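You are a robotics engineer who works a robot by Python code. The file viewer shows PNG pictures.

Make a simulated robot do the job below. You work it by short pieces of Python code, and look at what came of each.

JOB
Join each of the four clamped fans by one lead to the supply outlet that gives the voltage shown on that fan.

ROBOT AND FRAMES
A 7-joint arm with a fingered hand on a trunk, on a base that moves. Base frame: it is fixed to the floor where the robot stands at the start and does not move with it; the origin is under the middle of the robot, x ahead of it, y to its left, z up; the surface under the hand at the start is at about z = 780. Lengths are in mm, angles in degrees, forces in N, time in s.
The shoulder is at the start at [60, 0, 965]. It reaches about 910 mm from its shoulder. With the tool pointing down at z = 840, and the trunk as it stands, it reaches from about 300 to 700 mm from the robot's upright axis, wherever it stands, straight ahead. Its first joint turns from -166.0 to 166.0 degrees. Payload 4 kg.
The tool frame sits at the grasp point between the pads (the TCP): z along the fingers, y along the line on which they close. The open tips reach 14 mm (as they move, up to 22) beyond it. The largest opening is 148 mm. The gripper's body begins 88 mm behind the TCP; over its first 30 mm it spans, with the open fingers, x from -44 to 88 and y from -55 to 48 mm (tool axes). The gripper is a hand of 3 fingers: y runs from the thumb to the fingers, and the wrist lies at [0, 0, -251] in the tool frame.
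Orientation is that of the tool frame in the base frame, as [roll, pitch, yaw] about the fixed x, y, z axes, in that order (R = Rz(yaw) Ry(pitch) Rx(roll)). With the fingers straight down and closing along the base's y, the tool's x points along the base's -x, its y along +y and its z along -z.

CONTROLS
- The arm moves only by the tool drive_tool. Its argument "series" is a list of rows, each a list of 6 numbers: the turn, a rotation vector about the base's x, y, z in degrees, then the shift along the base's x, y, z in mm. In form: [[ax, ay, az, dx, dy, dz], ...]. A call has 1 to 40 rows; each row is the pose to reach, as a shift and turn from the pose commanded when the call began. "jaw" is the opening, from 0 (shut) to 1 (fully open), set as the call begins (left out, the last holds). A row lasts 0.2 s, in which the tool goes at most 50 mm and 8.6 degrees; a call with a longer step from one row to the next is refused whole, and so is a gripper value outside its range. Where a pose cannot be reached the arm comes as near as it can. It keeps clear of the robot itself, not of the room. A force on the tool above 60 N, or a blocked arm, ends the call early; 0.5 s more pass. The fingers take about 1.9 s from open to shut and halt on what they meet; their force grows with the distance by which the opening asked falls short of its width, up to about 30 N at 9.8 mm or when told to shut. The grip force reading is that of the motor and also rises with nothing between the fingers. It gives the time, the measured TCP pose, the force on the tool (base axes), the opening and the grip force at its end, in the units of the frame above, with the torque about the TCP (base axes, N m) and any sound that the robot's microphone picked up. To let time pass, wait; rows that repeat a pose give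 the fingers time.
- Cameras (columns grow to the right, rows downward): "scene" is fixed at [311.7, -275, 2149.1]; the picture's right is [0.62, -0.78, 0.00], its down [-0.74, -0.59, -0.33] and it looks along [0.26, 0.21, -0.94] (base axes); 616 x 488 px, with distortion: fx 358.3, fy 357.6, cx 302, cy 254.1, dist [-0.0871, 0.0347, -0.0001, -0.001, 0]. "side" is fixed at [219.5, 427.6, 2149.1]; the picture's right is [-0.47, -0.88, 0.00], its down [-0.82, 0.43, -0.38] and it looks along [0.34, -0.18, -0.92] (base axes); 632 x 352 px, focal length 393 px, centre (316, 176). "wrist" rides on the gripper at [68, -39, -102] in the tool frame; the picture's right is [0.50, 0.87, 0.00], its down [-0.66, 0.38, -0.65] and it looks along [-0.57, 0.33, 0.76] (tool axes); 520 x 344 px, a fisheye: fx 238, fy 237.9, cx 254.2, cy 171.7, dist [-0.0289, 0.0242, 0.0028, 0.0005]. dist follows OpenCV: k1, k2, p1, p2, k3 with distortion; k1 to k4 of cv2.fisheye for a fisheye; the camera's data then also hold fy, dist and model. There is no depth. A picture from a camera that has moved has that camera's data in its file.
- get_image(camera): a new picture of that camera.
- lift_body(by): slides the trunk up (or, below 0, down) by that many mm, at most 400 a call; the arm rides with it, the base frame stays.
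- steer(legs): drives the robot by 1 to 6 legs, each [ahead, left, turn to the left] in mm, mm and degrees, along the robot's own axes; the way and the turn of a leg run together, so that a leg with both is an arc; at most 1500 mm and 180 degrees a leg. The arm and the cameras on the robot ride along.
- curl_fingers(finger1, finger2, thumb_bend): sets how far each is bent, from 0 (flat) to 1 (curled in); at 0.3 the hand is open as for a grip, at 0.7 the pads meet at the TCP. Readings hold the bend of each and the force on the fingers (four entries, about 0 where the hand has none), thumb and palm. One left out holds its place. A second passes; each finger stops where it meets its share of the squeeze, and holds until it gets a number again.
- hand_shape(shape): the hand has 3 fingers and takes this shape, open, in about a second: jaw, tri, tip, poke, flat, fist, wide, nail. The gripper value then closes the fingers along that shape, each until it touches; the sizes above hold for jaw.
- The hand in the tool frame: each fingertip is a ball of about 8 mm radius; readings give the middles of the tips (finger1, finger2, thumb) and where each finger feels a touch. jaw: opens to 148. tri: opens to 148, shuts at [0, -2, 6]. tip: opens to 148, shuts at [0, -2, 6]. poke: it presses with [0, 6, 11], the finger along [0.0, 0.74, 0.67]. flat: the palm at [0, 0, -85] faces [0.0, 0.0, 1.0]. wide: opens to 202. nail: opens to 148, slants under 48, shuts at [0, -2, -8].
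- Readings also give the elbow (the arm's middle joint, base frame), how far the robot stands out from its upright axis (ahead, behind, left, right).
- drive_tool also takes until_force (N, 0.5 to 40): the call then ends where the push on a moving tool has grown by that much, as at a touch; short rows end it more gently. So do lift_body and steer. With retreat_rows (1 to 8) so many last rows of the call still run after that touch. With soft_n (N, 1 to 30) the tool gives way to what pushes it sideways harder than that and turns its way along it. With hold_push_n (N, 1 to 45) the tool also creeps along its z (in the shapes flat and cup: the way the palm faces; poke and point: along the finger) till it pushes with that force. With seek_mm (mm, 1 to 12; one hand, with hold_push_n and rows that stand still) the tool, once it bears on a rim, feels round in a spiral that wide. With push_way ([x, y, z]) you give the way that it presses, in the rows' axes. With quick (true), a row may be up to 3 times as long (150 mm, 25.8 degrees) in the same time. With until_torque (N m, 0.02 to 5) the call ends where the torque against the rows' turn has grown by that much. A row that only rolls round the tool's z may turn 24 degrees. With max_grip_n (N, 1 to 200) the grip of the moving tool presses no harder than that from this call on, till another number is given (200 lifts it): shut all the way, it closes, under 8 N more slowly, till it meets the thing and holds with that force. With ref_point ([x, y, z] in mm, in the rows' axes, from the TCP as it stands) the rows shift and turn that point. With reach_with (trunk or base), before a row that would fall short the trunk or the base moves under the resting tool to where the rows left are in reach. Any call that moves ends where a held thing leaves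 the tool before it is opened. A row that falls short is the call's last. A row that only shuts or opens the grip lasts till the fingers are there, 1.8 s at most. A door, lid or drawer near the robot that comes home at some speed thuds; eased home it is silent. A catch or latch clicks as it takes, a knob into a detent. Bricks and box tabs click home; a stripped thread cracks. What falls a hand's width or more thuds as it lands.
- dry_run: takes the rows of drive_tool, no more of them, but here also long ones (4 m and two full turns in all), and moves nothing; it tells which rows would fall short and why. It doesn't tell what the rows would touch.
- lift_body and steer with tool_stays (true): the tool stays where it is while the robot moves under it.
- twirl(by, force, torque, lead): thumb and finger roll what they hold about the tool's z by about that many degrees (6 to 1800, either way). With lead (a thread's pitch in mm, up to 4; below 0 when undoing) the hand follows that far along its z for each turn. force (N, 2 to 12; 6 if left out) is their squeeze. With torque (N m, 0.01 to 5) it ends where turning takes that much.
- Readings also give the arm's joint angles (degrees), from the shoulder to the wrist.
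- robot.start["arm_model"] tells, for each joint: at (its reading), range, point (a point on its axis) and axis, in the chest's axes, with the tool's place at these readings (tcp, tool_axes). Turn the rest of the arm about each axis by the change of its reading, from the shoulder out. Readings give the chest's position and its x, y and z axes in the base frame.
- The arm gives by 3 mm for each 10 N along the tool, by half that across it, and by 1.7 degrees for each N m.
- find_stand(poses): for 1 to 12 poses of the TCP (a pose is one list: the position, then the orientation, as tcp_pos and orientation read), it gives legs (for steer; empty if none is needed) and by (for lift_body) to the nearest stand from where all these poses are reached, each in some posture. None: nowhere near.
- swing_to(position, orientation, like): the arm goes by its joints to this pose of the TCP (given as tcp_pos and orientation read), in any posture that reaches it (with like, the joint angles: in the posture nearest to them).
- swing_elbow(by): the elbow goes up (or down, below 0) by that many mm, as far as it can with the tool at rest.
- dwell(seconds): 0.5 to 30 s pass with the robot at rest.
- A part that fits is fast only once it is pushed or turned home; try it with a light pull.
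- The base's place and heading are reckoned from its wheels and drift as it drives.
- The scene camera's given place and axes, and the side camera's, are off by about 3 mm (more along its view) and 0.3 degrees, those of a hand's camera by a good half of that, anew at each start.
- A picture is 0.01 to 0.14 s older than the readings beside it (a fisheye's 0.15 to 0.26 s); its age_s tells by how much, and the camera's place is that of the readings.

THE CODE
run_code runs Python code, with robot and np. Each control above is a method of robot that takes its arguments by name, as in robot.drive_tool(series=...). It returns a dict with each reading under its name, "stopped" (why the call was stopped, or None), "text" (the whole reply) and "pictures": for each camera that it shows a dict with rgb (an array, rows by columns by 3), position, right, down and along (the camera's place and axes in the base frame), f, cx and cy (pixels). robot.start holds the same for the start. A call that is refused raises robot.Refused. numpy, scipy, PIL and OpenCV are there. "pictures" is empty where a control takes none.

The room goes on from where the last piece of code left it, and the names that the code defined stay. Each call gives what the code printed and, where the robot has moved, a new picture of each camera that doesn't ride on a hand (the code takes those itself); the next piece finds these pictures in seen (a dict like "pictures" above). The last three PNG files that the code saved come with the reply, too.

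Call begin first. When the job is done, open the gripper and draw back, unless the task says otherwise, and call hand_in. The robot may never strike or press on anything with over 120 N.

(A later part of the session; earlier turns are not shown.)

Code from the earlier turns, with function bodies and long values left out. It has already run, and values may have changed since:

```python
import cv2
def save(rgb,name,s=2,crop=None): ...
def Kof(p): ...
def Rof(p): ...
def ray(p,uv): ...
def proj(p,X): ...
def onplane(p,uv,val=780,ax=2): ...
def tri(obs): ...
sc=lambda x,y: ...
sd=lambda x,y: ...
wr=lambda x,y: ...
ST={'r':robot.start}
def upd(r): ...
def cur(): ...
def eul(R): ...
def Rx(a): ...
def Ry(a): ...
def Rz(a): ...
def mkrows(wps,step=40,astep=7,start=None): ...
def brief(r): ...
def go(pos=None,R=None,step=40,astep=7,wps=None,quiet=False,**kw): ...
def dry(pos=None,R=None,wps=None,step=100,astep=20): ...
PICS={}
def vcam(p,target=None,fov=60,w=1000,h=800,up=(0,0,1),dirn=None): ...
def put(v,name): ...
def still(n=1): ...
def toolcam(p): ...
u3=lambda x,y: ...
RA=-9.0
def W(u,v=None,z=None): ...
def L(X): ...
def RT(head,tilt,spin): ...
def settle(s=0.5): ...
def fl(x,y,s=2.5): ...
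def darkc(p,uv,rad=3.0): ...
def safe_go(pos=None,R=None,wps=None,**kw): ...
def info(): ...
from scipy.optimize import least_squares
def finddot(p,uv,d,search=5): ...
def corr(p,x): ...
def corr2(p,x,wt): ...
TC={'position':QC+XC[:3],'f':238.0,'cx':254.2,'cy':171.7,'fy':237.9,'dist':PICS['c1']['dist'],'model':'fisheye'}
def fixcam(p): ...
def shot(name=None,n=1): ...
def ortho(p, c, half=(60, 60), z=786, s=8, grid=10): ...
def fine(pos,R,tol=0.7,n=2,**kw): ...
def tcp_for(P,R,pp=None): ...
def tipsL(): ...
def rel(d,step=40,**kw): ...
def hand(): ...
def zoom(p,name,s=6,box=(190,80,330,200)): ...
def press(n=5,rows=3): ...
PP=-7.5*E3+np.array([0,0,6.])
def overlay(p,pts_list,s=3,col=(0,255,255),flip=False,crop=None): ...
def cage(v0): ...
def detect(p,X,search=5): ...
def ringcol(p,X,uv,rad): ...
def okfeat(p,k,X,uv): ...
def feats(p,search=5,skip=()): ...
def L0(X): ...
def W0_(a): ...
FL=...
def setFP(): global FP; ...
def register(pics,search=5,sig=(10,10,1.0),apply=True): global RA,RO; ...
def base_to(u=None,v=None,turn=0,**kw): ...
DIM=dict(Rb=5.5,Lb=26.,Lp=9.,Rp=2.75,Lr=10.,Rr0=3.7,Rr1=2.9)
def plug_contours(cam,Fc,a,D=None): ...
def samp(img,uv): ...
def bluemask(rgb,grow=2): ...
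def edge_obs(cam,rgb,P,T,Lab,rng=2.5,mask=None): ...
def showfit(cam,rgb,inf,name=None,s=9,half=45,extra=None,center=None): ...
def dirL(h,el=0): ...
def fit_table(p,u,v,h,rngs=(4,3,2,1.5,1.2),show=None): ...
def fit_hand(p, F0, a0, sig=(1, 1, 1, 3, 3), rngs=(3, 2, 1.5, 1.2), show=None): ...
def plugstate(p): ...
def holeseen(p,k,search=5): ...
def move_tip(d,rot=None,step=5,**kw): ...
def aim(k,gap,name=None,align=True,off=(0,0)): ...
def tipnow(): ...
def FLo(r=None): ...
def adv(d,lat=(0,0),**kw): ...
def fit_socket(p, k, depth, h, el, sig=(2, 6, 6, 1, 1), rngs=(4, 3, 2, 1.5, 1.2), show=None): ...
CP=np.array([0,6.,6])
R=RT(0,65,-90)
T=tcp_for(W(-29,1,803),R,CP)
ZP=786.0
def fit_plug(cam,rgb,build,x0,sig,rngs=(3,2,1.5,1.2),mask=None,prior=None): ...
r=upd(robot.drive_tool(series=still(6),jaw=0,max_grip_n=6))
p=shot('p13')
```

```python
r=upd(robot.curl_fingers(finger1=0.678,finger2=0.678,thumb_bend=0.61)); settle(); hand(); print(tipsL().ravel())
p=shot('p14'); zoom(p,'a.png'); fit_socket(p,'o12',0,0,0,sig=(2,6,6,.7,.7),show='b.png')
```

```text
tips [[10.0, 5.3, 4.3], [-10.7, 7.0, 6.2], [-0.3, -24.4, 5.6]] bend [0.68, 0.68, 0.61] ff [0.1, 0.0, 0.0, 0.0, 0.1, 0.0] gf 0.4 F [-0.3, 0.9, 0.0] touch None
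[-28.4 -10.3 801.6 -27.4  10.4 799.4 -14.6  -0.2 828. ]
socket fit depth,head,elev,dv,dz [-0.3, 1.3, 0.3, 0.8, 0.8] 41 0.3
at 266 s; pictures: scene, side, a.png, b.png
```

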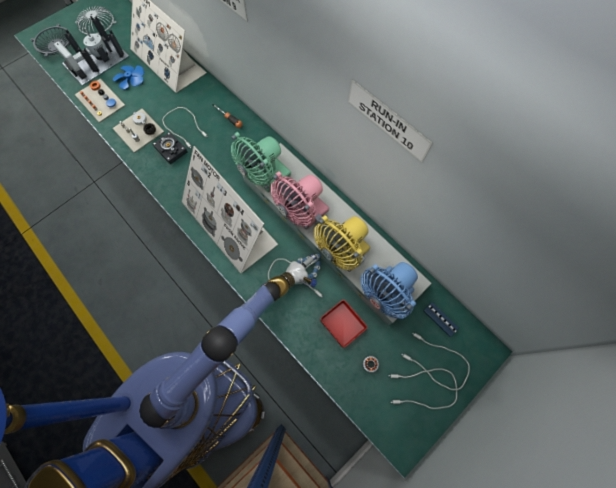

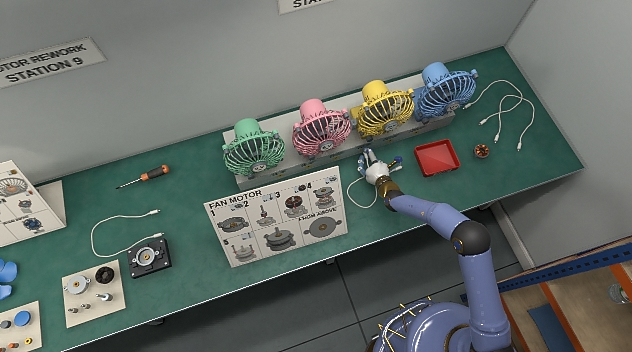

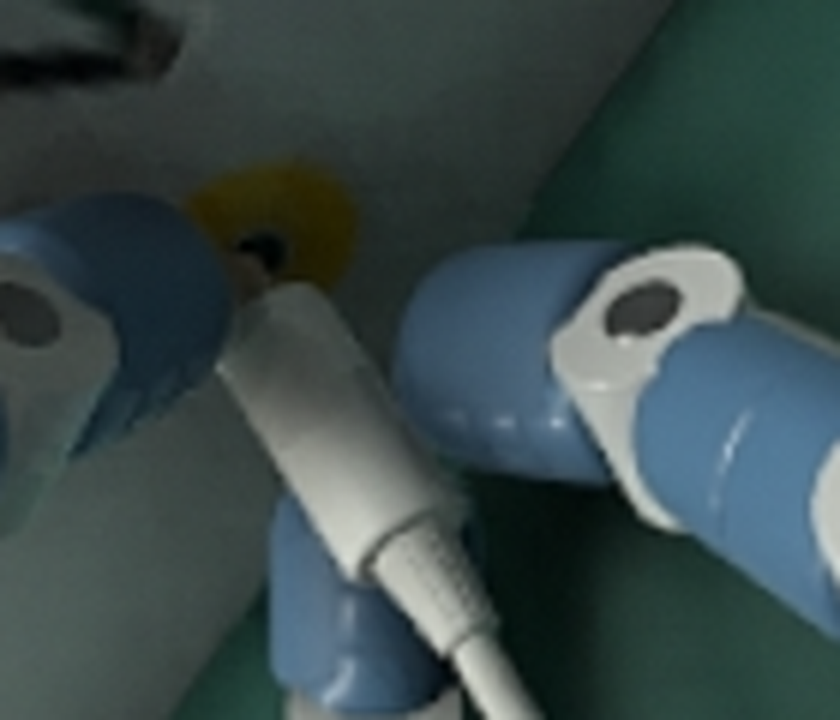

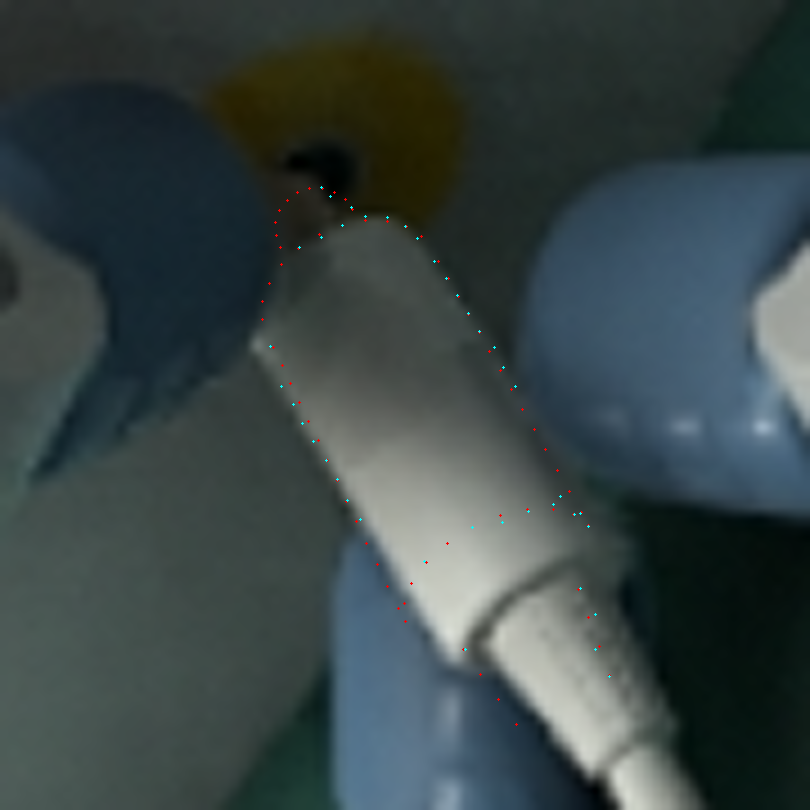

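```python
r=upd(robot.curl_fingers(thumb_bend=0.655)); hand()
r=upd(robot.curl_fingers(thumb_bend=0.70)); hand()
rel([-8,0,0],step=2); settle(); hand()
def scoreplug(cam,rgb,Fc,a,mask):
    P,T,Lab=plug_contours(cam,Fc,a); img=rgb.astype(np.float32); uv=proj(cam,P); t=proj(cam,P+.2*T)-uv; t/=np.linalg.norm(t,axis=1)[:,None]; n=np.c_[-t[:,1],t[:,0]]
    g=samp(img,uv+.8*n)-samp(img,uv-.8*n); lum=g.mean(1); G=np.sqrt(lum**2+3*((g-lum[:,None])**2).sum(1))
    ok=samp(mask,uv)[:,0]<.3
    return (np.sqrt(np.minimum(G,50))*ok*np.where(Lab=='side',.7,1.2)).sum()
def fit_grip(p,G0,phi0,yaw0=0,back0=19,sig=(1.,1.,4,8,5),show=None,nst=250,seed=0):
    """G0: point on the plug's axis in the grip (tool frame); phi: angle of the plug from tool z toward the thumb; back: distance from G0 to body front"""
    def build(x):
        ph,yw=np.radians(x[3]),np.radians(x[4]); a=np.array([np.sin(yw),-np.sin(ph)*np.cos(yw),np.cos(ph)*np.cos(yw)])
        G=np.array(G0,float)+x[0]*np.array([1,0,0])+x[1]*np.array([0,-np.cos(np.radians(phi0)),-np.sin(np.radians(phi0))]); return G+x[2]*a,a
    x0=np.array([0,0,back0,phi0,yaw0],float); sig=np.array(sig,float); m=bluemask(p['rgb'],1); rg=np.random.default_rng(seed)
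    X=x0+rg.normal(size=(nst*4,5))*sig; sc_=np.array([scoreplug(TC,p['rgb'],*build(x),m) for x in X])-1.0*(((X-x0)/sig)**2).sum(1)
    best=None
    for i in np.argsort(-sc_)[:6]:
        x,inf=fit_plug(TC,p['rgb'],build,X[i],sig,(2.5,1.5,1.2),m,prior=x0); s_=scoreplug(TC,p['rgb'],*build(x),m)-(((x-x0)/sig)**2).sum()
        if best is None or s_>best[0]: best=(s_,x,inf)
    s_,x,inf=best; Fc,a=build(x); print('grip fit dx,dup,back,phi,yaw',np.round(x,1).tolist(),inf['n'],round(inf['rms'],2),'score',round(s_))
    if show: showfit(TC,p['rgb'],inf,show)
    return Fc,a,inf
p=shot('p15',n=3); tt=np.array([t for t in ST['r']['touch'] if t is not None]); print(tt)
HF,HA,inf=fit_grip(p,[0,-1.5,4],25,show='a.png'); print(plugstate(p))
```

```text
tips [[9.5, 5.1, 4.7], [-10.7, 7.0, 6.2], [0.1, -18.0, 6.0]] bend [0.68, 0.68, 0.65] ff [0.2, 0.1, 0.1, 0.0, 0.3, 0.0] gf 0.3 F [0.4, 0.6, -1.0] touch [None, None, [0.3, -11.0, 8.7]]
tips [[11.0, 6.0, 6.2], [-10.8, 6.8, 5.9], [-0.2, -13.0, 8.2]] bend [0.68, 0.68, 0.69] ff [1.6, 1.6, 0.0, 0.1, 3.0, 0.1] gf 3.2 F [0.9, -0.5, 0.4] touch [[5.1, 2.0, 5.4], [-5.0, 2.3, 5.4], [-0.6, -7.0, 9.5]]
t 269.3 pos [688.3, -36.7, 807.9] ori [-114.9, 0.2, -99.0] F [0.0, -0.3, -0.7] w 5.6 gf 4.1 stop: None
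tips [[11.0, 6.0, 6.2], [-10.4, 8.2, 6.1], [0.0, -11.4, 7.4]] bend [0.67, 0.67, 0.69] ff [1.9, 2.2, 0.1, 0.1, 3.6, 0.0] gf 3.3 F [0.3, 0.0, -0.3] touch [[4.5, 4.1, 6.2], [-5.5, 4.7, 4.3], [0.3, -4.2, 7.6]]
[[ 4.5  4.1  6.2]
 [-5.5  4.7  4.3]
 [ 0.3 -4.2  7.6]]
grip fit dx,dup,back,phi,yaw [0.1, 0.4, 22.5, 30.9, 8.0] 37 0.32 score 217
(array([ -2. ,  -2.9, 812.2]), array([ 1. , -0.1,  0.1]))
at 270 s; pictures: scene, side, a.png
```

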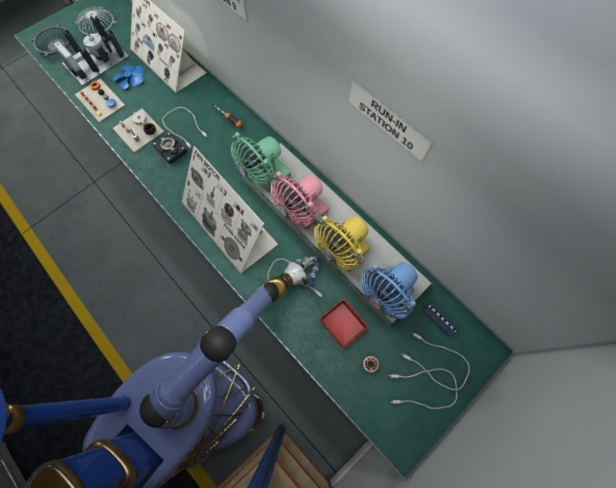

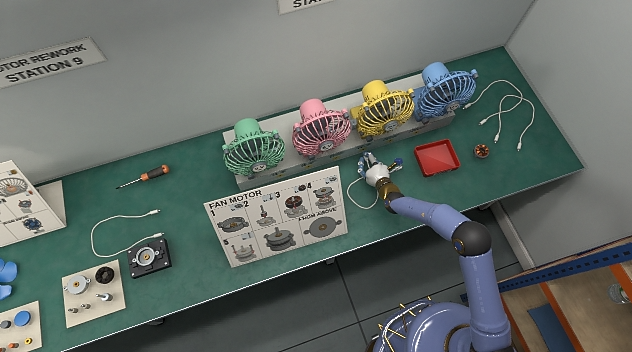

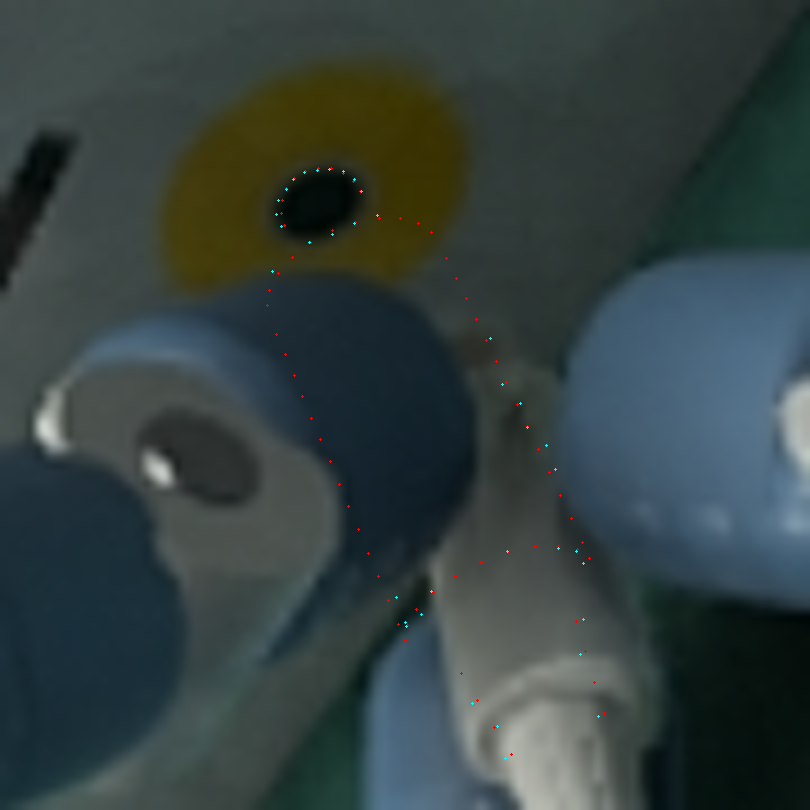

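```python
HF,HA,inf=fit_grip(p,[0,0.5,6],8,back0=13,sig=(.7,.7,3,6,4),show='a.png'); print(plugstate(p))
p=PICS['p13']; fit_grip(p,[0,-7.3,5.5],8,back0=15,sig=(.7,.7,3,6,4),show='b.png');
```

```text
grip fit dx,dup,back,phi,yaw [0.3, -0.5, 11.3, 12.5, 1.0] 28 0.19 score 165
(array([-12.3,   1.1, 800.9]), array([ 1. , -0. , -0.2]))
grip fit dx,dup,back,phi,yaw [-0.2, -0.3, 10.4, 8.2, -0.6] 34 0.28 score 186
at 270 s; pictures: a.png, b.png
```

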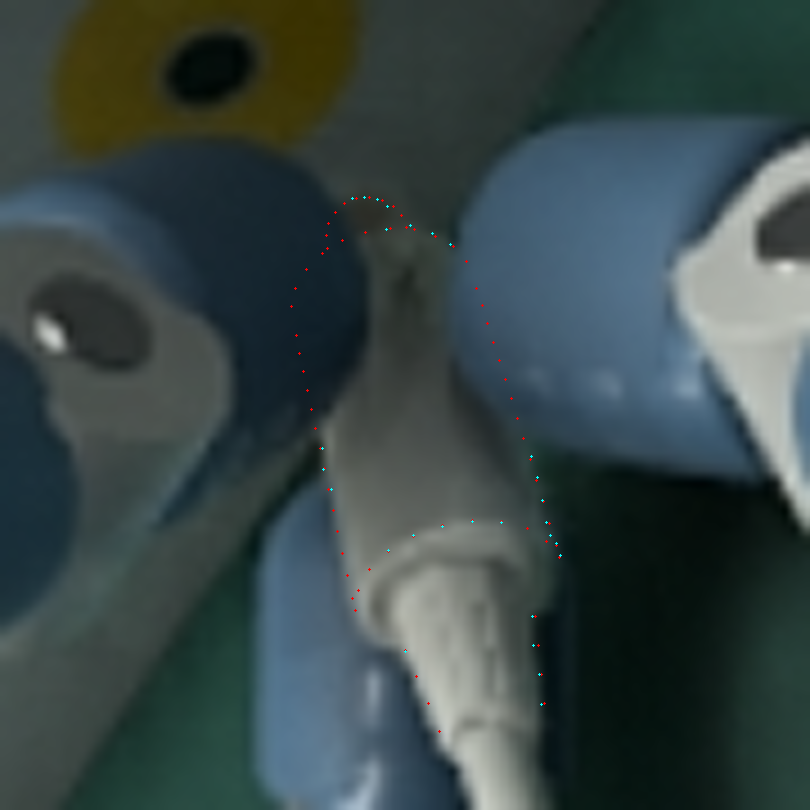

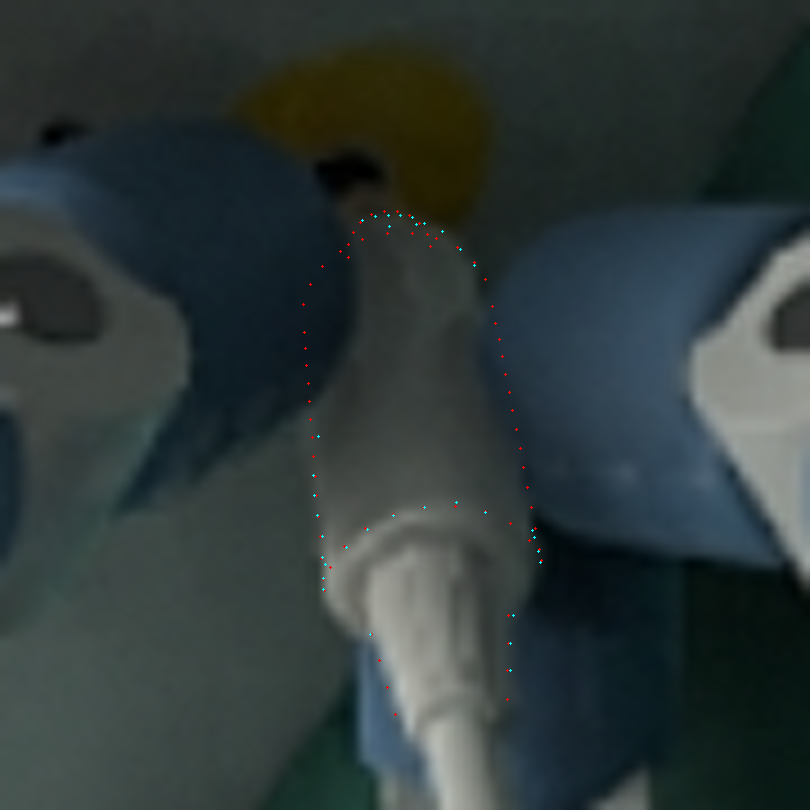

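```python
rel([-25,0,5],step=5)
r=upd(robot.drive_tool(series=still(2),max_grip_n=16)); hand()
r=upd(robot.curl_fingers(finger1=0.70,finger2=0.70,thumb_bend=0.72)); settle(); hand()
def gripG():
    t=np.array(ST['r']['fingertips']); a=(t[1,0]-t[0,0])/2; m=(t[0]+t[1])/2; b=np.linalg.norm((t[2]-m)[1:]); s=(b*b-a*a)/(2*b); return m+(t[2]-m)*s/b
print(gripG())
p=shot('p16',n=3); HF,HA,inf=fit_grip(p,gripG(),10,back0=11,sig=(.7,.7,3,6,4),show='a.png'); print(plugstate(p))
```

```text
t 271.4 pos [662.8, -34.2, 812.9] ori [-114.9, 0.2, -99.0] F [1.2, -0.6, -0.7] w 5.6 gf 4.1 stop: None
tips [[11.0, 6.0, 6.2], [-11.1, 5.4, 6.1], [0.6, -7.1, 6.4]] bend [0.67, 0.67, 0.7] ff [0.0, 0.0, 0.1, 0.0, 0.0, 0.0] gf 0.2 F [-1.0, -0.4, 0.4] touch None
tips [[8.4, 5.1, 5.8], [-7.6, 5.0, 5.9], [-0.4, -5.6, 5.2]] bend [0.69, 0.69, 0.71] ff [0.0, 0.0, 0.1, 0.0, 0.0, 0.0] gf 0.0 F [0.0, 0.2, -0.8] touch None
[0.2 2.7 5.7]
grip fit dx,dup,back,phi,yaw [0.2, 0.4, 17.3, 20.7, 2.8] 8 0.24 score 45
(array([-32.5,  -0.9, 806.3]), array([ 1. , -0. , -0.1]))
at 274 s; pictures: scene, side, a.png
```

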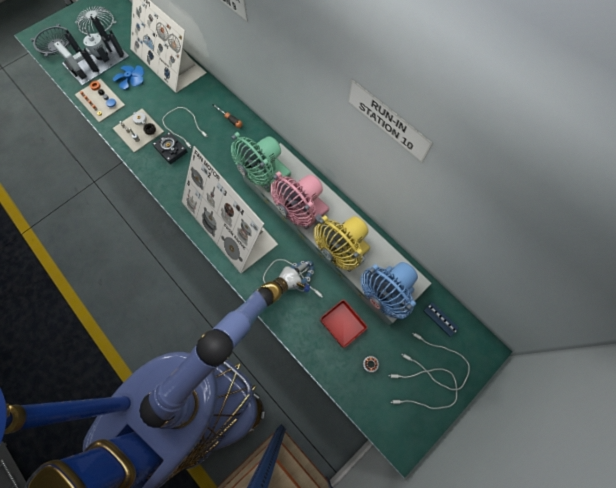

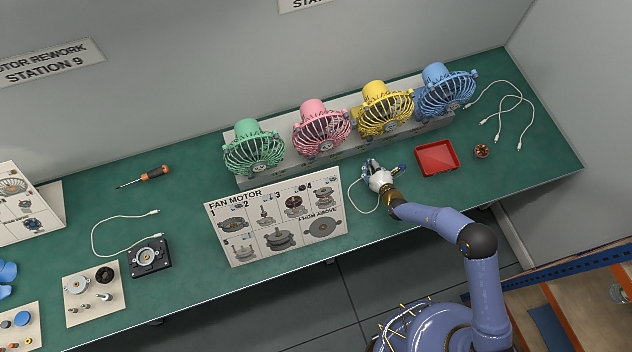

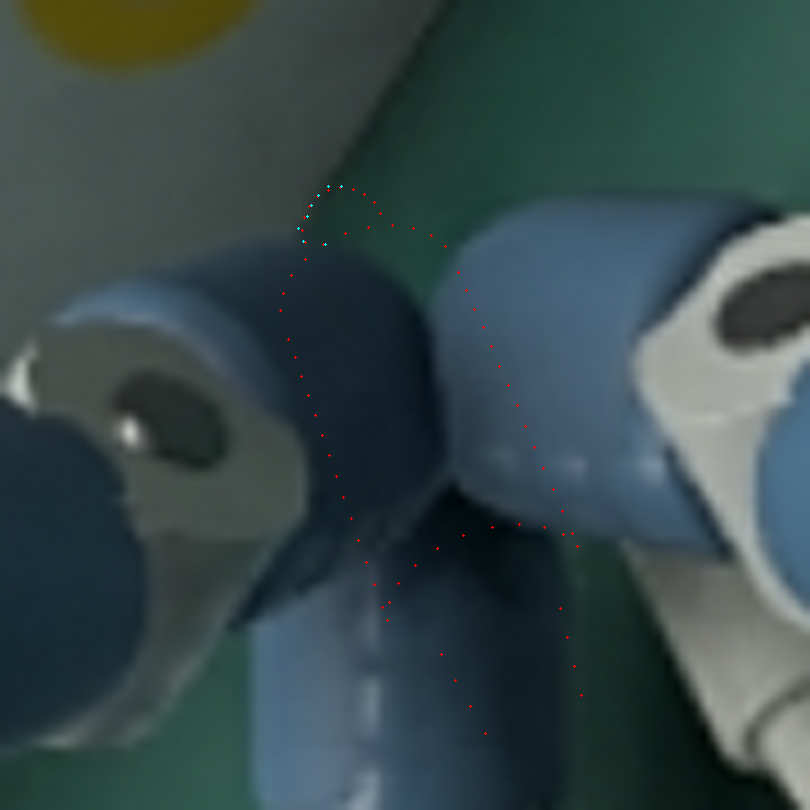

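```python
r=upd(robot.drive_tool(series=still(1),max_grip_n=8))
rel([0,0,15],step=8)
r=upd(robot.curl_fingers(finger1=0.56,finger2=0.56,thumb_bend=0.58))
R=RT(0,60,-90); go(tcp_for(W(-75,8,815),R),R,step=10); settle()
p=shot('q1'); put(ortho(p,(-55,0),(40,50),s=10),'a.png'); save(p['rgb'],'b.png',2.5)
```

```text
t 275.1 pos [662.1, -33.9, 829.8] ori [-114.9, 0.2, -99.0] F [0.2, 0.2, -0.5] w 0.0 gf 0.0 stop: None
t 277.3 pos [652.4, -25.5, 822.3] ori [-120.0, 0.1, -99.0] F [0.8, 0.4, -0.1] w 35.0 gf 0.0 stop: None
at 278 s; pictures: scene, side, a.png, b.png
```

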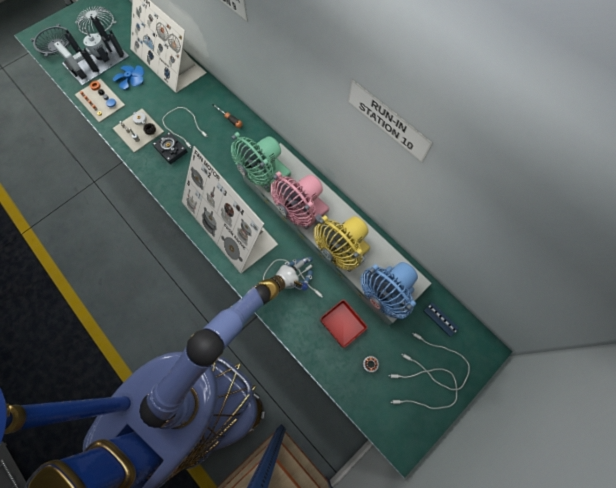

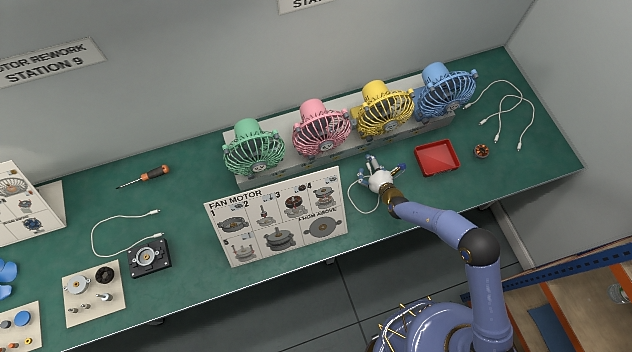

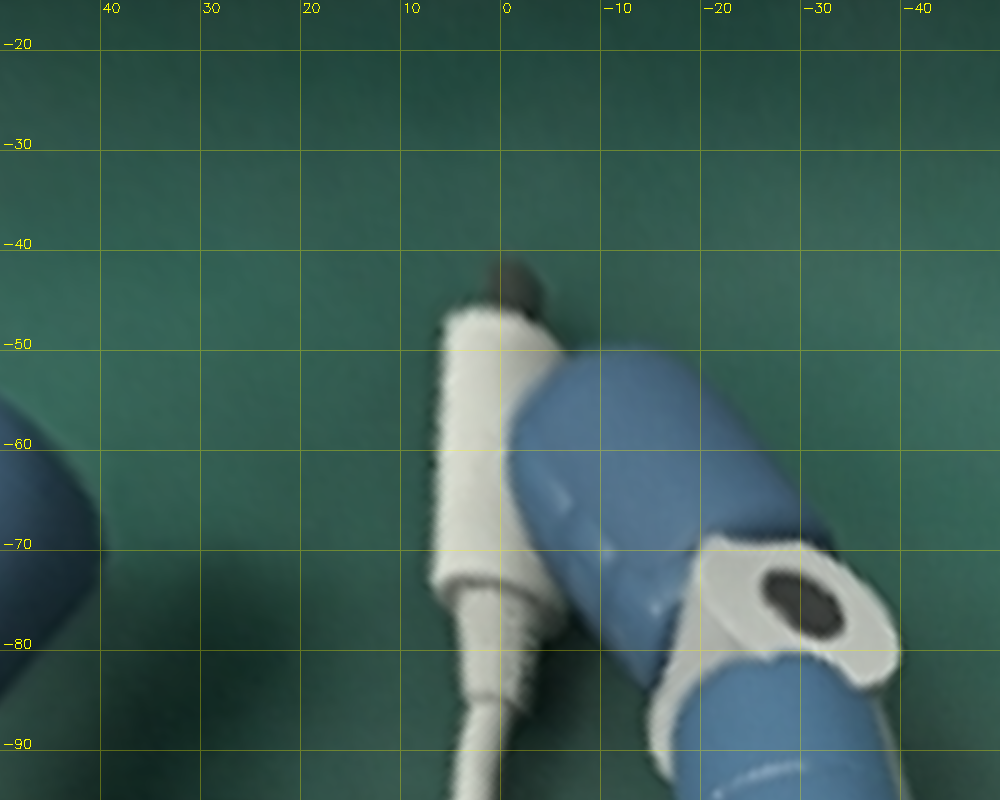

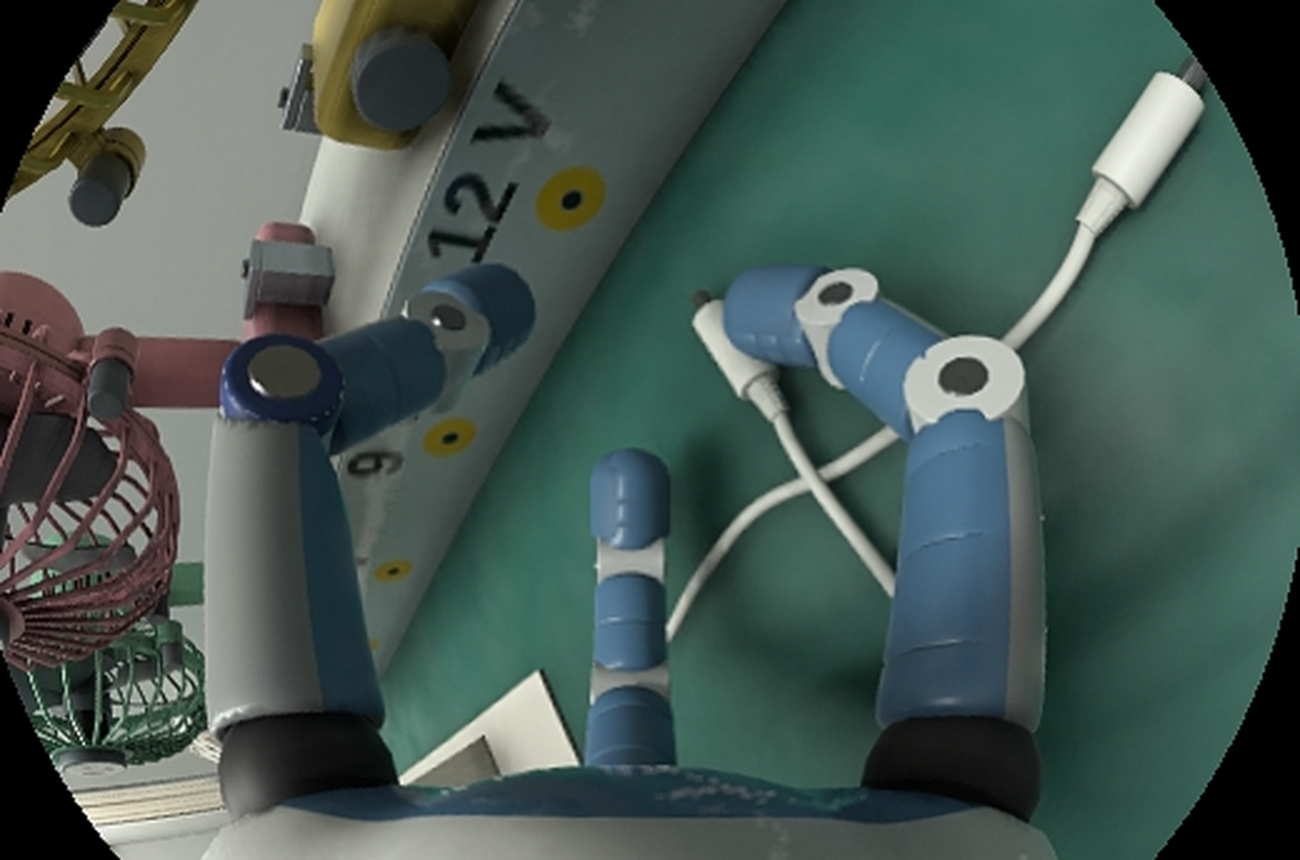

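```python
def pinch(front,th=57,back=19,thumb=0.655,name='pk',grip=8):
    global HF,HA
    u,v,h=front; R=RT(h,th,-90); C=np.array([u,v,0])-back*dirL(h)
    upd(robot.drive_tool(series=still(1),max_grip_n=grip))
    upd(robot.curl_fingers(finger1=0.625,finger2=0.625,thumb_bend=thumb))
    T=tcp_for(W(C+[0,0,812]),R); safe_go(T,R,step=15,quiet=True)
    T=tcp_for(W(C+[0,0,799]),R); go(T,R,step=8,quiet=True); fine(T,R); settle()
    p=shot(name+'0'); x,inf=fit_table(p,u,v,h,rngs=(3,2,1.5,1.2))
    if inf['n']>=25:
        C2=np.array([x[0],x[1],0])-back*dirL(x[2]); m=L(p['tcp']+p['Rt']@PP); d=C2-m; d[2]=0; print('corr',d)
        if .7<np.linalg.norm(d)<6: rel(d,quiet=True)
        u,v,h=x
    r=rel([0,0,-15],step=1,until_force=2,quiet=True); hand(); print(tipsL()[:2].ravel(),r['stopped'] is not None)
    for b,dz in [(0.65,-1.8),(0.67,-1.5),(0.69,0)]:
        upd(robot.curl_fingers(finger1=b,finger2=b)); rel([0,0,dz],quiet=True)
    hand(); print(tipsL()[:2].ravel())
    p=shot(name+'1',n=2); x,inf=fit_table(p,u+1,v,h)
    HF=p['Rt'].T@(W(x[0],x[1],ZP)-p['tcp']); HA=p['Rt'].T@Rz(RA)@dirL(x[2]); i1=showfit(p,p['rgb'],inf,s=7)
    rel([0,0,6],step=2,quiet=True); rel([0,0,14],step=3,quiet=True); settle(); hand()
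    p=shot(name+'2',n=2); HF,HA,inf=fit_hand(p,HF,HA); put(np.hstack([i1,showfit(TC,p['rgb'],inf,s=7)]),'a.png'); print(plugstate(p))
x,inf=fit_table(PICS['q1'],-49.5,-0.7,-2)
pinch(x)
```

```text
table fit: front [-50.7, -1.2, -2.5] 52 0.24
table fit: front [-51.9, -0.9, -2.6] 60 0.24
corr [-1.1  0.2  0. ]
tips [[19.4, 11.3, 5.4], [-19.6, 10.6, 5.9], [-0.1, -16.8, 6.2]] bend [0.63, 0.62, 0.65] ff [0.9, 0.3, 0.0, 0.0, 0.1, 0.0] gf 0.8 F [-0.6, -0.9, 2.0] touch [[22.0, 19.1, 10.6], [-22.7, 19.3, 10.1], None]
[-72.6 -18.8 788.8 -70.1  20.1 789.3] True
tips [[12.0, 6.1, 7.9], [-11.0, 6.0, 8.0], [-0.1, -16.8, 6.2]] bend [0.66, 0.66, 0.65] ff [2.7, 3.4, 0.1, 0.0, 0.0, 0.1] gf 2.8 F [-1.0, 0.7, 2.3] touch [[6.9, 8.2, 9.0], [-5.9, 8.0, 9.1], None]
[-69.7 -11.8 789.4 -68.5  11.2 789.5]
table fit: front [-50.3, -0.9, -0.7] 44 0.12
tips [[11.0, 6.7, 8.4], [-10.4, 6.5, 7.4], [-0.1, -16.8, 6.2]] bend [0.66, 0.66, 0.65] ff [2.4, 2.7, 0.1, 0.1, 0.0, 0.0] gf 2.7 F [0.7, -0.9, -0.2] touch [[5.4, 8.6, 9.1], [-5.2, 7.9, 9.1], None]
hand fit [0.5, 1.1, 0.2, 2.5, -1.5] 43 0.13 F [ 1.1  0.1 26.3] a [-0.005, -0.51, 0.86]
(array([-40.4,  -1.8, 803.9]), array([ 1., -0., -0.]))
at 293 s; pictures: scene, side, a.png
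```

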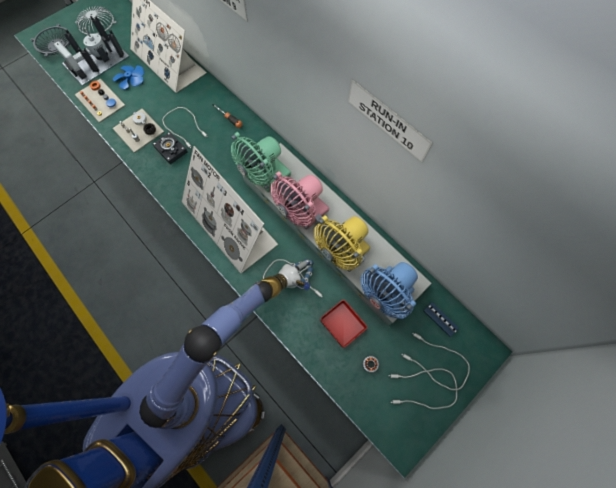

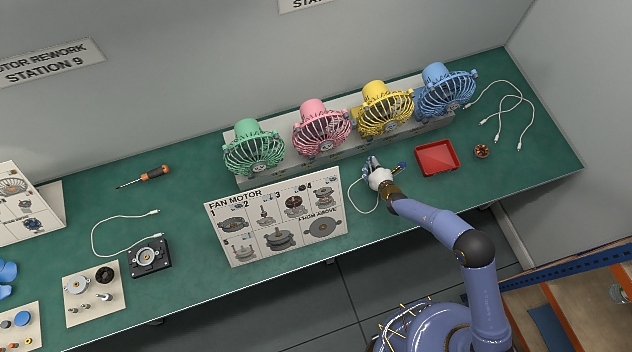

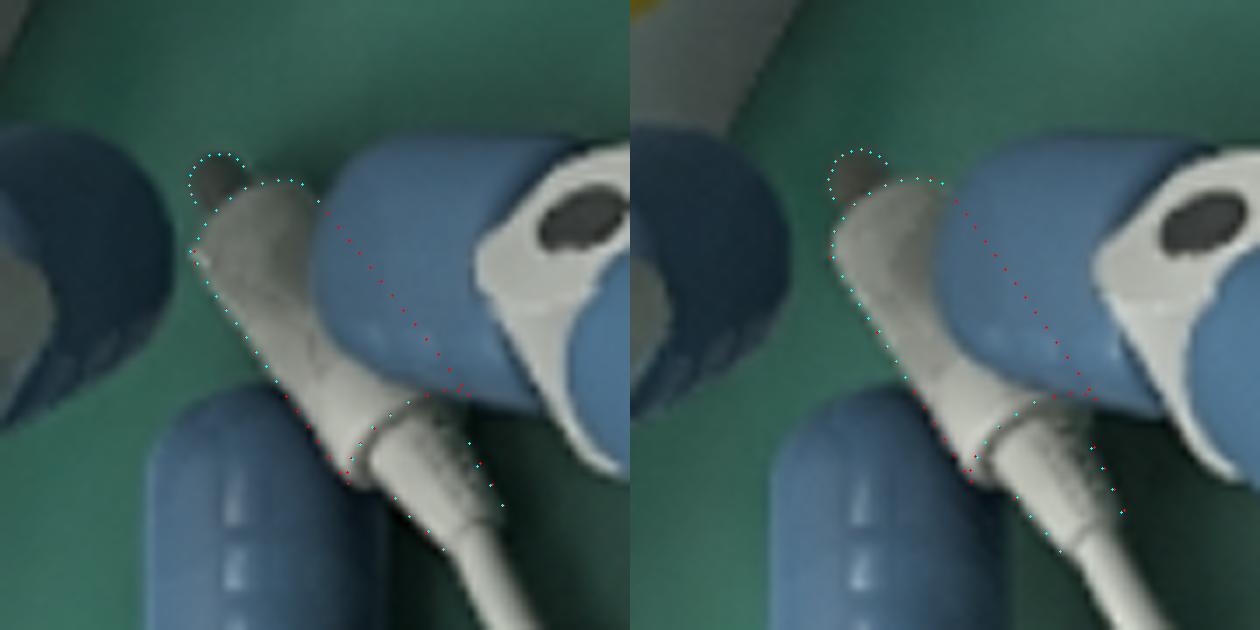

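```python
aim('o12',16); aim('o12',9); aim('o12',4,align=False)
HF0,HA0=HF.copy(),HA.copy(); ims=[]
def crop(p,s=5): return cv2.resize(p['rgb'][100:190,215:305],None,fx=s,fy=s,interpolation=cv2.INTER_CUBIC)
def sheet(ims,name='a.png',nc=3):
    ims=list(ims)
    while len(ims)%nc: ims.append(ims[0]*0)
    put(np.vstack([np.hstack(ims[i:i+nc]) for i in range(0,len(ims),nc)]),name)
ims.append(crop(shot()))
for d in [2.5,1,1,1,1]:
    adv(d); p=shot(); ims.append(crop(p)); F2,A2,inf=fit_hand(p,HF0,HA0,rngs=(2,1.5,1.2))
    if np.linalg.norm(F2-26*A2-(HF0-26*HA0))>1.5: break
sheet(ims)
```

```text
tip [-40.4  -1.8 803.9] dir [99.8 -3.9 -4.4] hole [  0.   -0.1 809.7] move [24.4  1.6  5.8] rot [ 0.  -2.5  2.2]
tip [-15.   -1.9 809.7] dir [100.   -0.1   0. ] hole [  0.    0.2 808. ] move [ 6.   2.2 -1.7] rot [-0.  0.  0.]
tip [-10.1   0.1 808.2] dir [100.   0.   0.] hole [  0.    0.3 808.6] move [6.1 0.3 0.4] rot [0. 0. 0.]
tip [ -0.8   1.7 809.2] F [-1.9 -0.1 -0.1] tips [ 11.    6.7   8.4 -10.4   6.5   7.4  -0.1 -16.8   6.2] ff [2.9 2.9 0. ]  
hand fit [-0.1, 0.5, 0.0, -1.1, -1.0] 42 0.15 F [ 1.3  0.4 26.2] a [0.013, -0.527, 0.85]
tip [ -0.4   1.8 808.9] F [-3.1  0.2 -0.1] tips [ 11.    6.7   8.4 -11.1   7.4   8.5  -0.1 -16.8   6.2] ff [3.1 3.1 0.1]  
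hand fit [-0.0, 0.9, -0.3, -1.4, -1.5] 43 0.17 F [ 1.5  0.7 25.8] a [0.021, -0.531, 0.847]
tip [ -1.9   1.8 807.8] F [-3.2 -0.5  0. ] tips [ 11.    6.7   8.4 -11.1   7.4   8.5  -0.1 -16.8   6.2] ff [3.1 3.  0. ]  
hand fit [-0.0, 1.2, -0.3, -2.0, -1.6] 42 0.17 F [ 1.5  0.9 25.7] a [0.023, -0.54, 0.842]
at 300 s; pictures: scene, side, a.png
```

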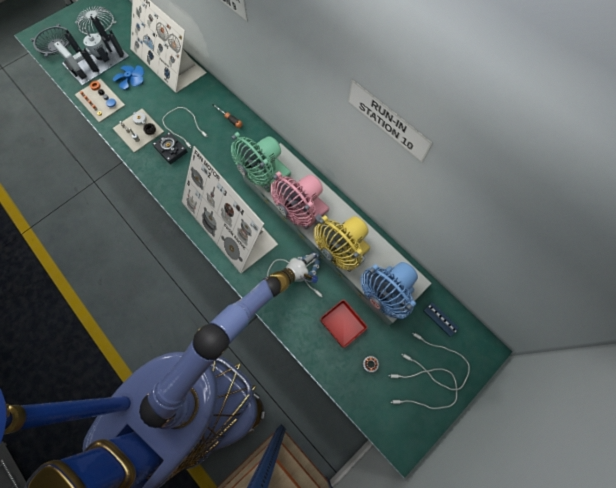

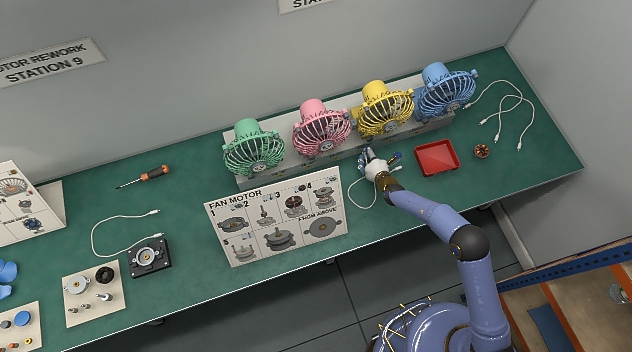

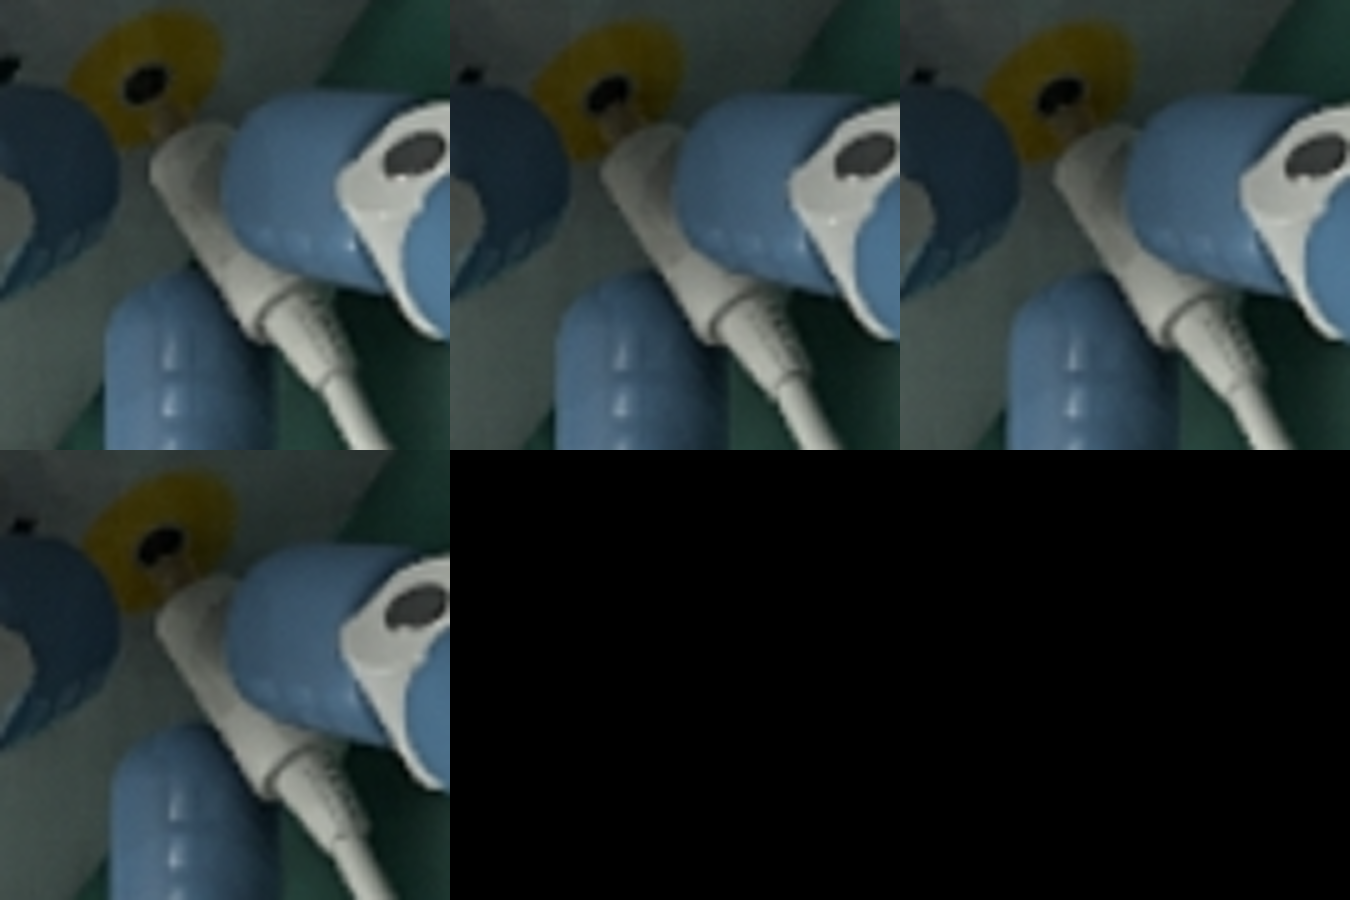

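```python
p=shot('q2',n=4); F2,A2,inf=fit_hand(p,F2,A2,sig=(.3,.3,.3,1,1),rngs=(1.5,1.2))
def onface(p,uv,k):
    d=ray(p,uv)@Rz(RA); o=L(p['position']); return o+d*(FL[k][0]-o[0])/d[0]
def ringfit(p,k,guess=None):
    # centre of the yellow ring from its outer edge
    rgb=p['rgb'].astype(np.float32); yel=(rgb[...,0]+rgb[...,1]-2*rgb[...,2])/(rgb.sum(2)+10)
    c=np.array(FL[k],float) if guess is None else np.array(guess,float); rad=10.; m=bluemask(p['rgb'],2)
    for it in range(3):
        ang=np.radians(np.arange(0,360,6)); rs=np.arange(rad-3,rad+3,.1); pts=[]
        for t in ang:
            X=c+np.c_[0*rs,rs*np.cos(t),rs*np.sin(t)]; uv=proj(p,W(X)); y=samp(yel,uv)[:,0]
            if samp(m,uv).max()>.3 or y[:10].mean()<.35 or y[-10:].mean()>.2 or samp(rgb,uv).mean(1)[-10:].mean()>1.9*samp(rgb,uv).mean(1)[:10].mean()+15: continue
            Y=samp(rgb[...,0]-rgb[...,2],uv)[:,0]; th=(Y[:10].mean()+Y[-10:].mean())/2; i=np.argmax(Y<th); pts.append(X[i])
        pts=np.array(pts)
        if len(pts)<12: return None,0,len(pts)
        s=least_squares(lambda x:np.r_[np.hypot(pts[:,1]-x[0],pts[:,2]-x[1])-x[2],(x[2]-RINGR)*RINGW],[c[1],c[2],rad],loss='soft_l1',f_scale=.2); c[1:]=s.x[:2]; rad=s.x[2]
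    return c,rad,len(pts)
RINGR,RINGW=10,0
for n in ['p5','p6','p7','q1','q2','c2','c3']:
    q=PICS[n]; k='o18' if n=='c2' else 'o12'; print(n,ringfit(q,k),holeseen(q,k)[0])
print('tip on face',onface(p,proj(TC,F2+9.5*A2),'o12'))
save(np.clip(p['rgb']*2.2,0,255).astype(np.uint8),'a.png',20,(225,100,275,145))
```

```text
hand fit [-0.0, 0.0, 0.0, -0.1, -0.2] 42 0.16 F [ 1.6  0.9 25.7] a [0.027, -0.54, 0.841]
p5 (array([  0. ,   0. , 808.6]), np.float64(11.23744317397235), 60) [  0.    0.2 808.3]
p6 (array([  0. ,   0. , 808.7]), np.float64(11.225033896846167), 60) [  0.    0.1 808.3]
p7 (array([  0. ,  -0.3, 809.2]), np.float64(11.173953387230823), 46) [  0.    0.1 808.7]
q1 (array([  0. ,  -0.5, 809.7]), np.float64(11.13581128585243), 60) [  0.   -0.4 809.3]
q2 (array([  0. ,  -0.3, 808.8]), np.float64(11.25637495050703), 37) [  0.    0.1 808.2]
c2 (array([   0. , -110.5,  808.3]), np.float64(11.222644956190868), 60) [   0.  -110.7  807.8]
c3 (array([  0. ,  -0.6, 807.8]), np.float64(11.334972071444287), 60) [  0.   -0.7 807.3]
tip on face [  0.    2.1 806.1]
at 300 s; pictures: a.png
```

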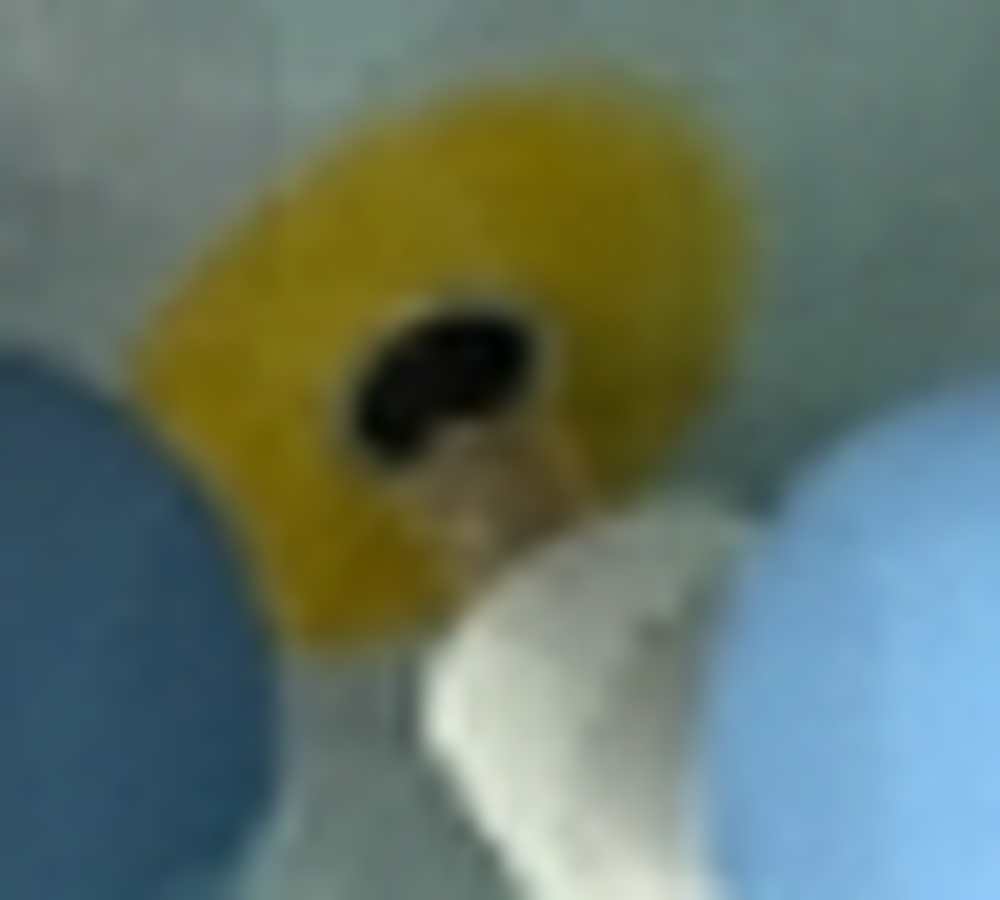

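```python
RINGR,RINGW=11.2,3
adv(-4); adv(0,(-2.2,2.5))
ims=[]; p=shot(); ims.append(crop(p)); HF0,HA0,inf=fit_hand(p,F2,A2,sig=(.5,.5,.5,1.5,1.5),rngs=(2,1.5,1.2))
for d in [1.5,1,1,1,1,1,1,1]:
    adv(d); p=shot(); ims.append(crop(p)); F2,A2,inf=fit_hand(p,HF0,HA0,rngs=(2,1.5,1.2))
    if np.linalg.norm(F2-26*A2-(HF0-26*HA0))>2 or FLo()[0]<-3: break
sheet(ims)
```

```text
tip [ -1.9   1.3 808.3] F [-0.1 -0.1 -0. ] tips [ 11.    6.7   8.4 -11.1   7.4   8.5  -0.1 -16.8   6.2] ff [2.5 2.5 0.1]  
tip [ -2.6  -0.3 810.2] F [ 0.2 -0.1 -0.3] tips [ 11.    6.7   8.4 -11.1   7.4   8.5  -0.1 -16.8   6.2] ff [2.5 2.6 0. ]  
hand fit [0.1, -0.1, 0.0, -0.7, -0.8] 43 0.21 F [ 1.9  0.6 25.6] a [0.04, -0.55, 0.834]
tip [ -1.7  -1.2 810. ] F [-0.   0.2  0.1] tips [ 11.    6.7   8.4 -11.1   7.4   8.5  -0.1 -16.8   6.2] ff [2.5 2.6 0. ]  
hand fit [-0.1, -0.2, 0.1, -1.2, 1.1] 43 0.23 F [ 1.5  0.1 25.5] a [0.022, -0.568, 0.823]
tip [ -1.3  -1.7 810.5] F [-0.7  0.5  0.1] tips [ 11.    6.7   8.4 -11.1   7.4   8.5  -0.1 -16.8   6.2] ff [2.4 2.7 0.1]  
hand fit [-0.2, -0.0, 0.2, -2.0, -0.2] 43 0.24 F [ 1.8  0.1 25.5] a [0.043, -0.579, 0.814]
tip [ -0.2  -0.3 811.6] F [-1.7  0.2  0. ] tips [ 11.    6.7   8.4 -11.1   7.4   8.5  -0.1 -16.8   6.2] ff [2.5 2.8 0.1]  
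hand fit [-0.2, 0.3, -0.1, -1.0, -0.5] 44 0.23 F [ 1.9  0.7 25.3] a [0.049, -0.564, 0.824]
tip [  0.1  -0.7 811.6] F [-2.2  0.1 -0.4] tips [ 11.    6.7   8.4 -11.1   7.4   8.5  -0.1 -16.8   6.2] ff [2.4 2.9 0.1]  
hand fit [-0.3, 0.1, 0.4, 1.1, 2.2] 42 0.22 F [ 1.   0.9 26.2] a [0.001, -0.535, 0.845]
tip [  1.2  -0.7 811. ] F [-2.2  0.4  0.1] tips [ 11.    6.7   8.4 -11.1   7.4   8.5  -0.1 -16.8   6.2] ff [2.5 3.  0. ]  
hand fit [-0.3, 0.3, 0.3, 1.2, 2.2] 42 0.21 F [ 1.   1.1 26.1] a [0.002, -0.534, 0.846]
tip [  1.5  -1.7 810.6] F [-3.   0.2  0.2] tips [ 11.    6.7   8.4 -11.1   7.4   8.5  -0.1 -16.8   6.2] ff [2.6 2.7 0. ]  
hand fit [-0.3, 1.0, -0.1, 0.9, 3.0] 40 0.22 F [ 0.8  1.8 25.7] a [-0.013, -0.538, 0.843]
at 307 s; pictures: scene, side, a.png
```

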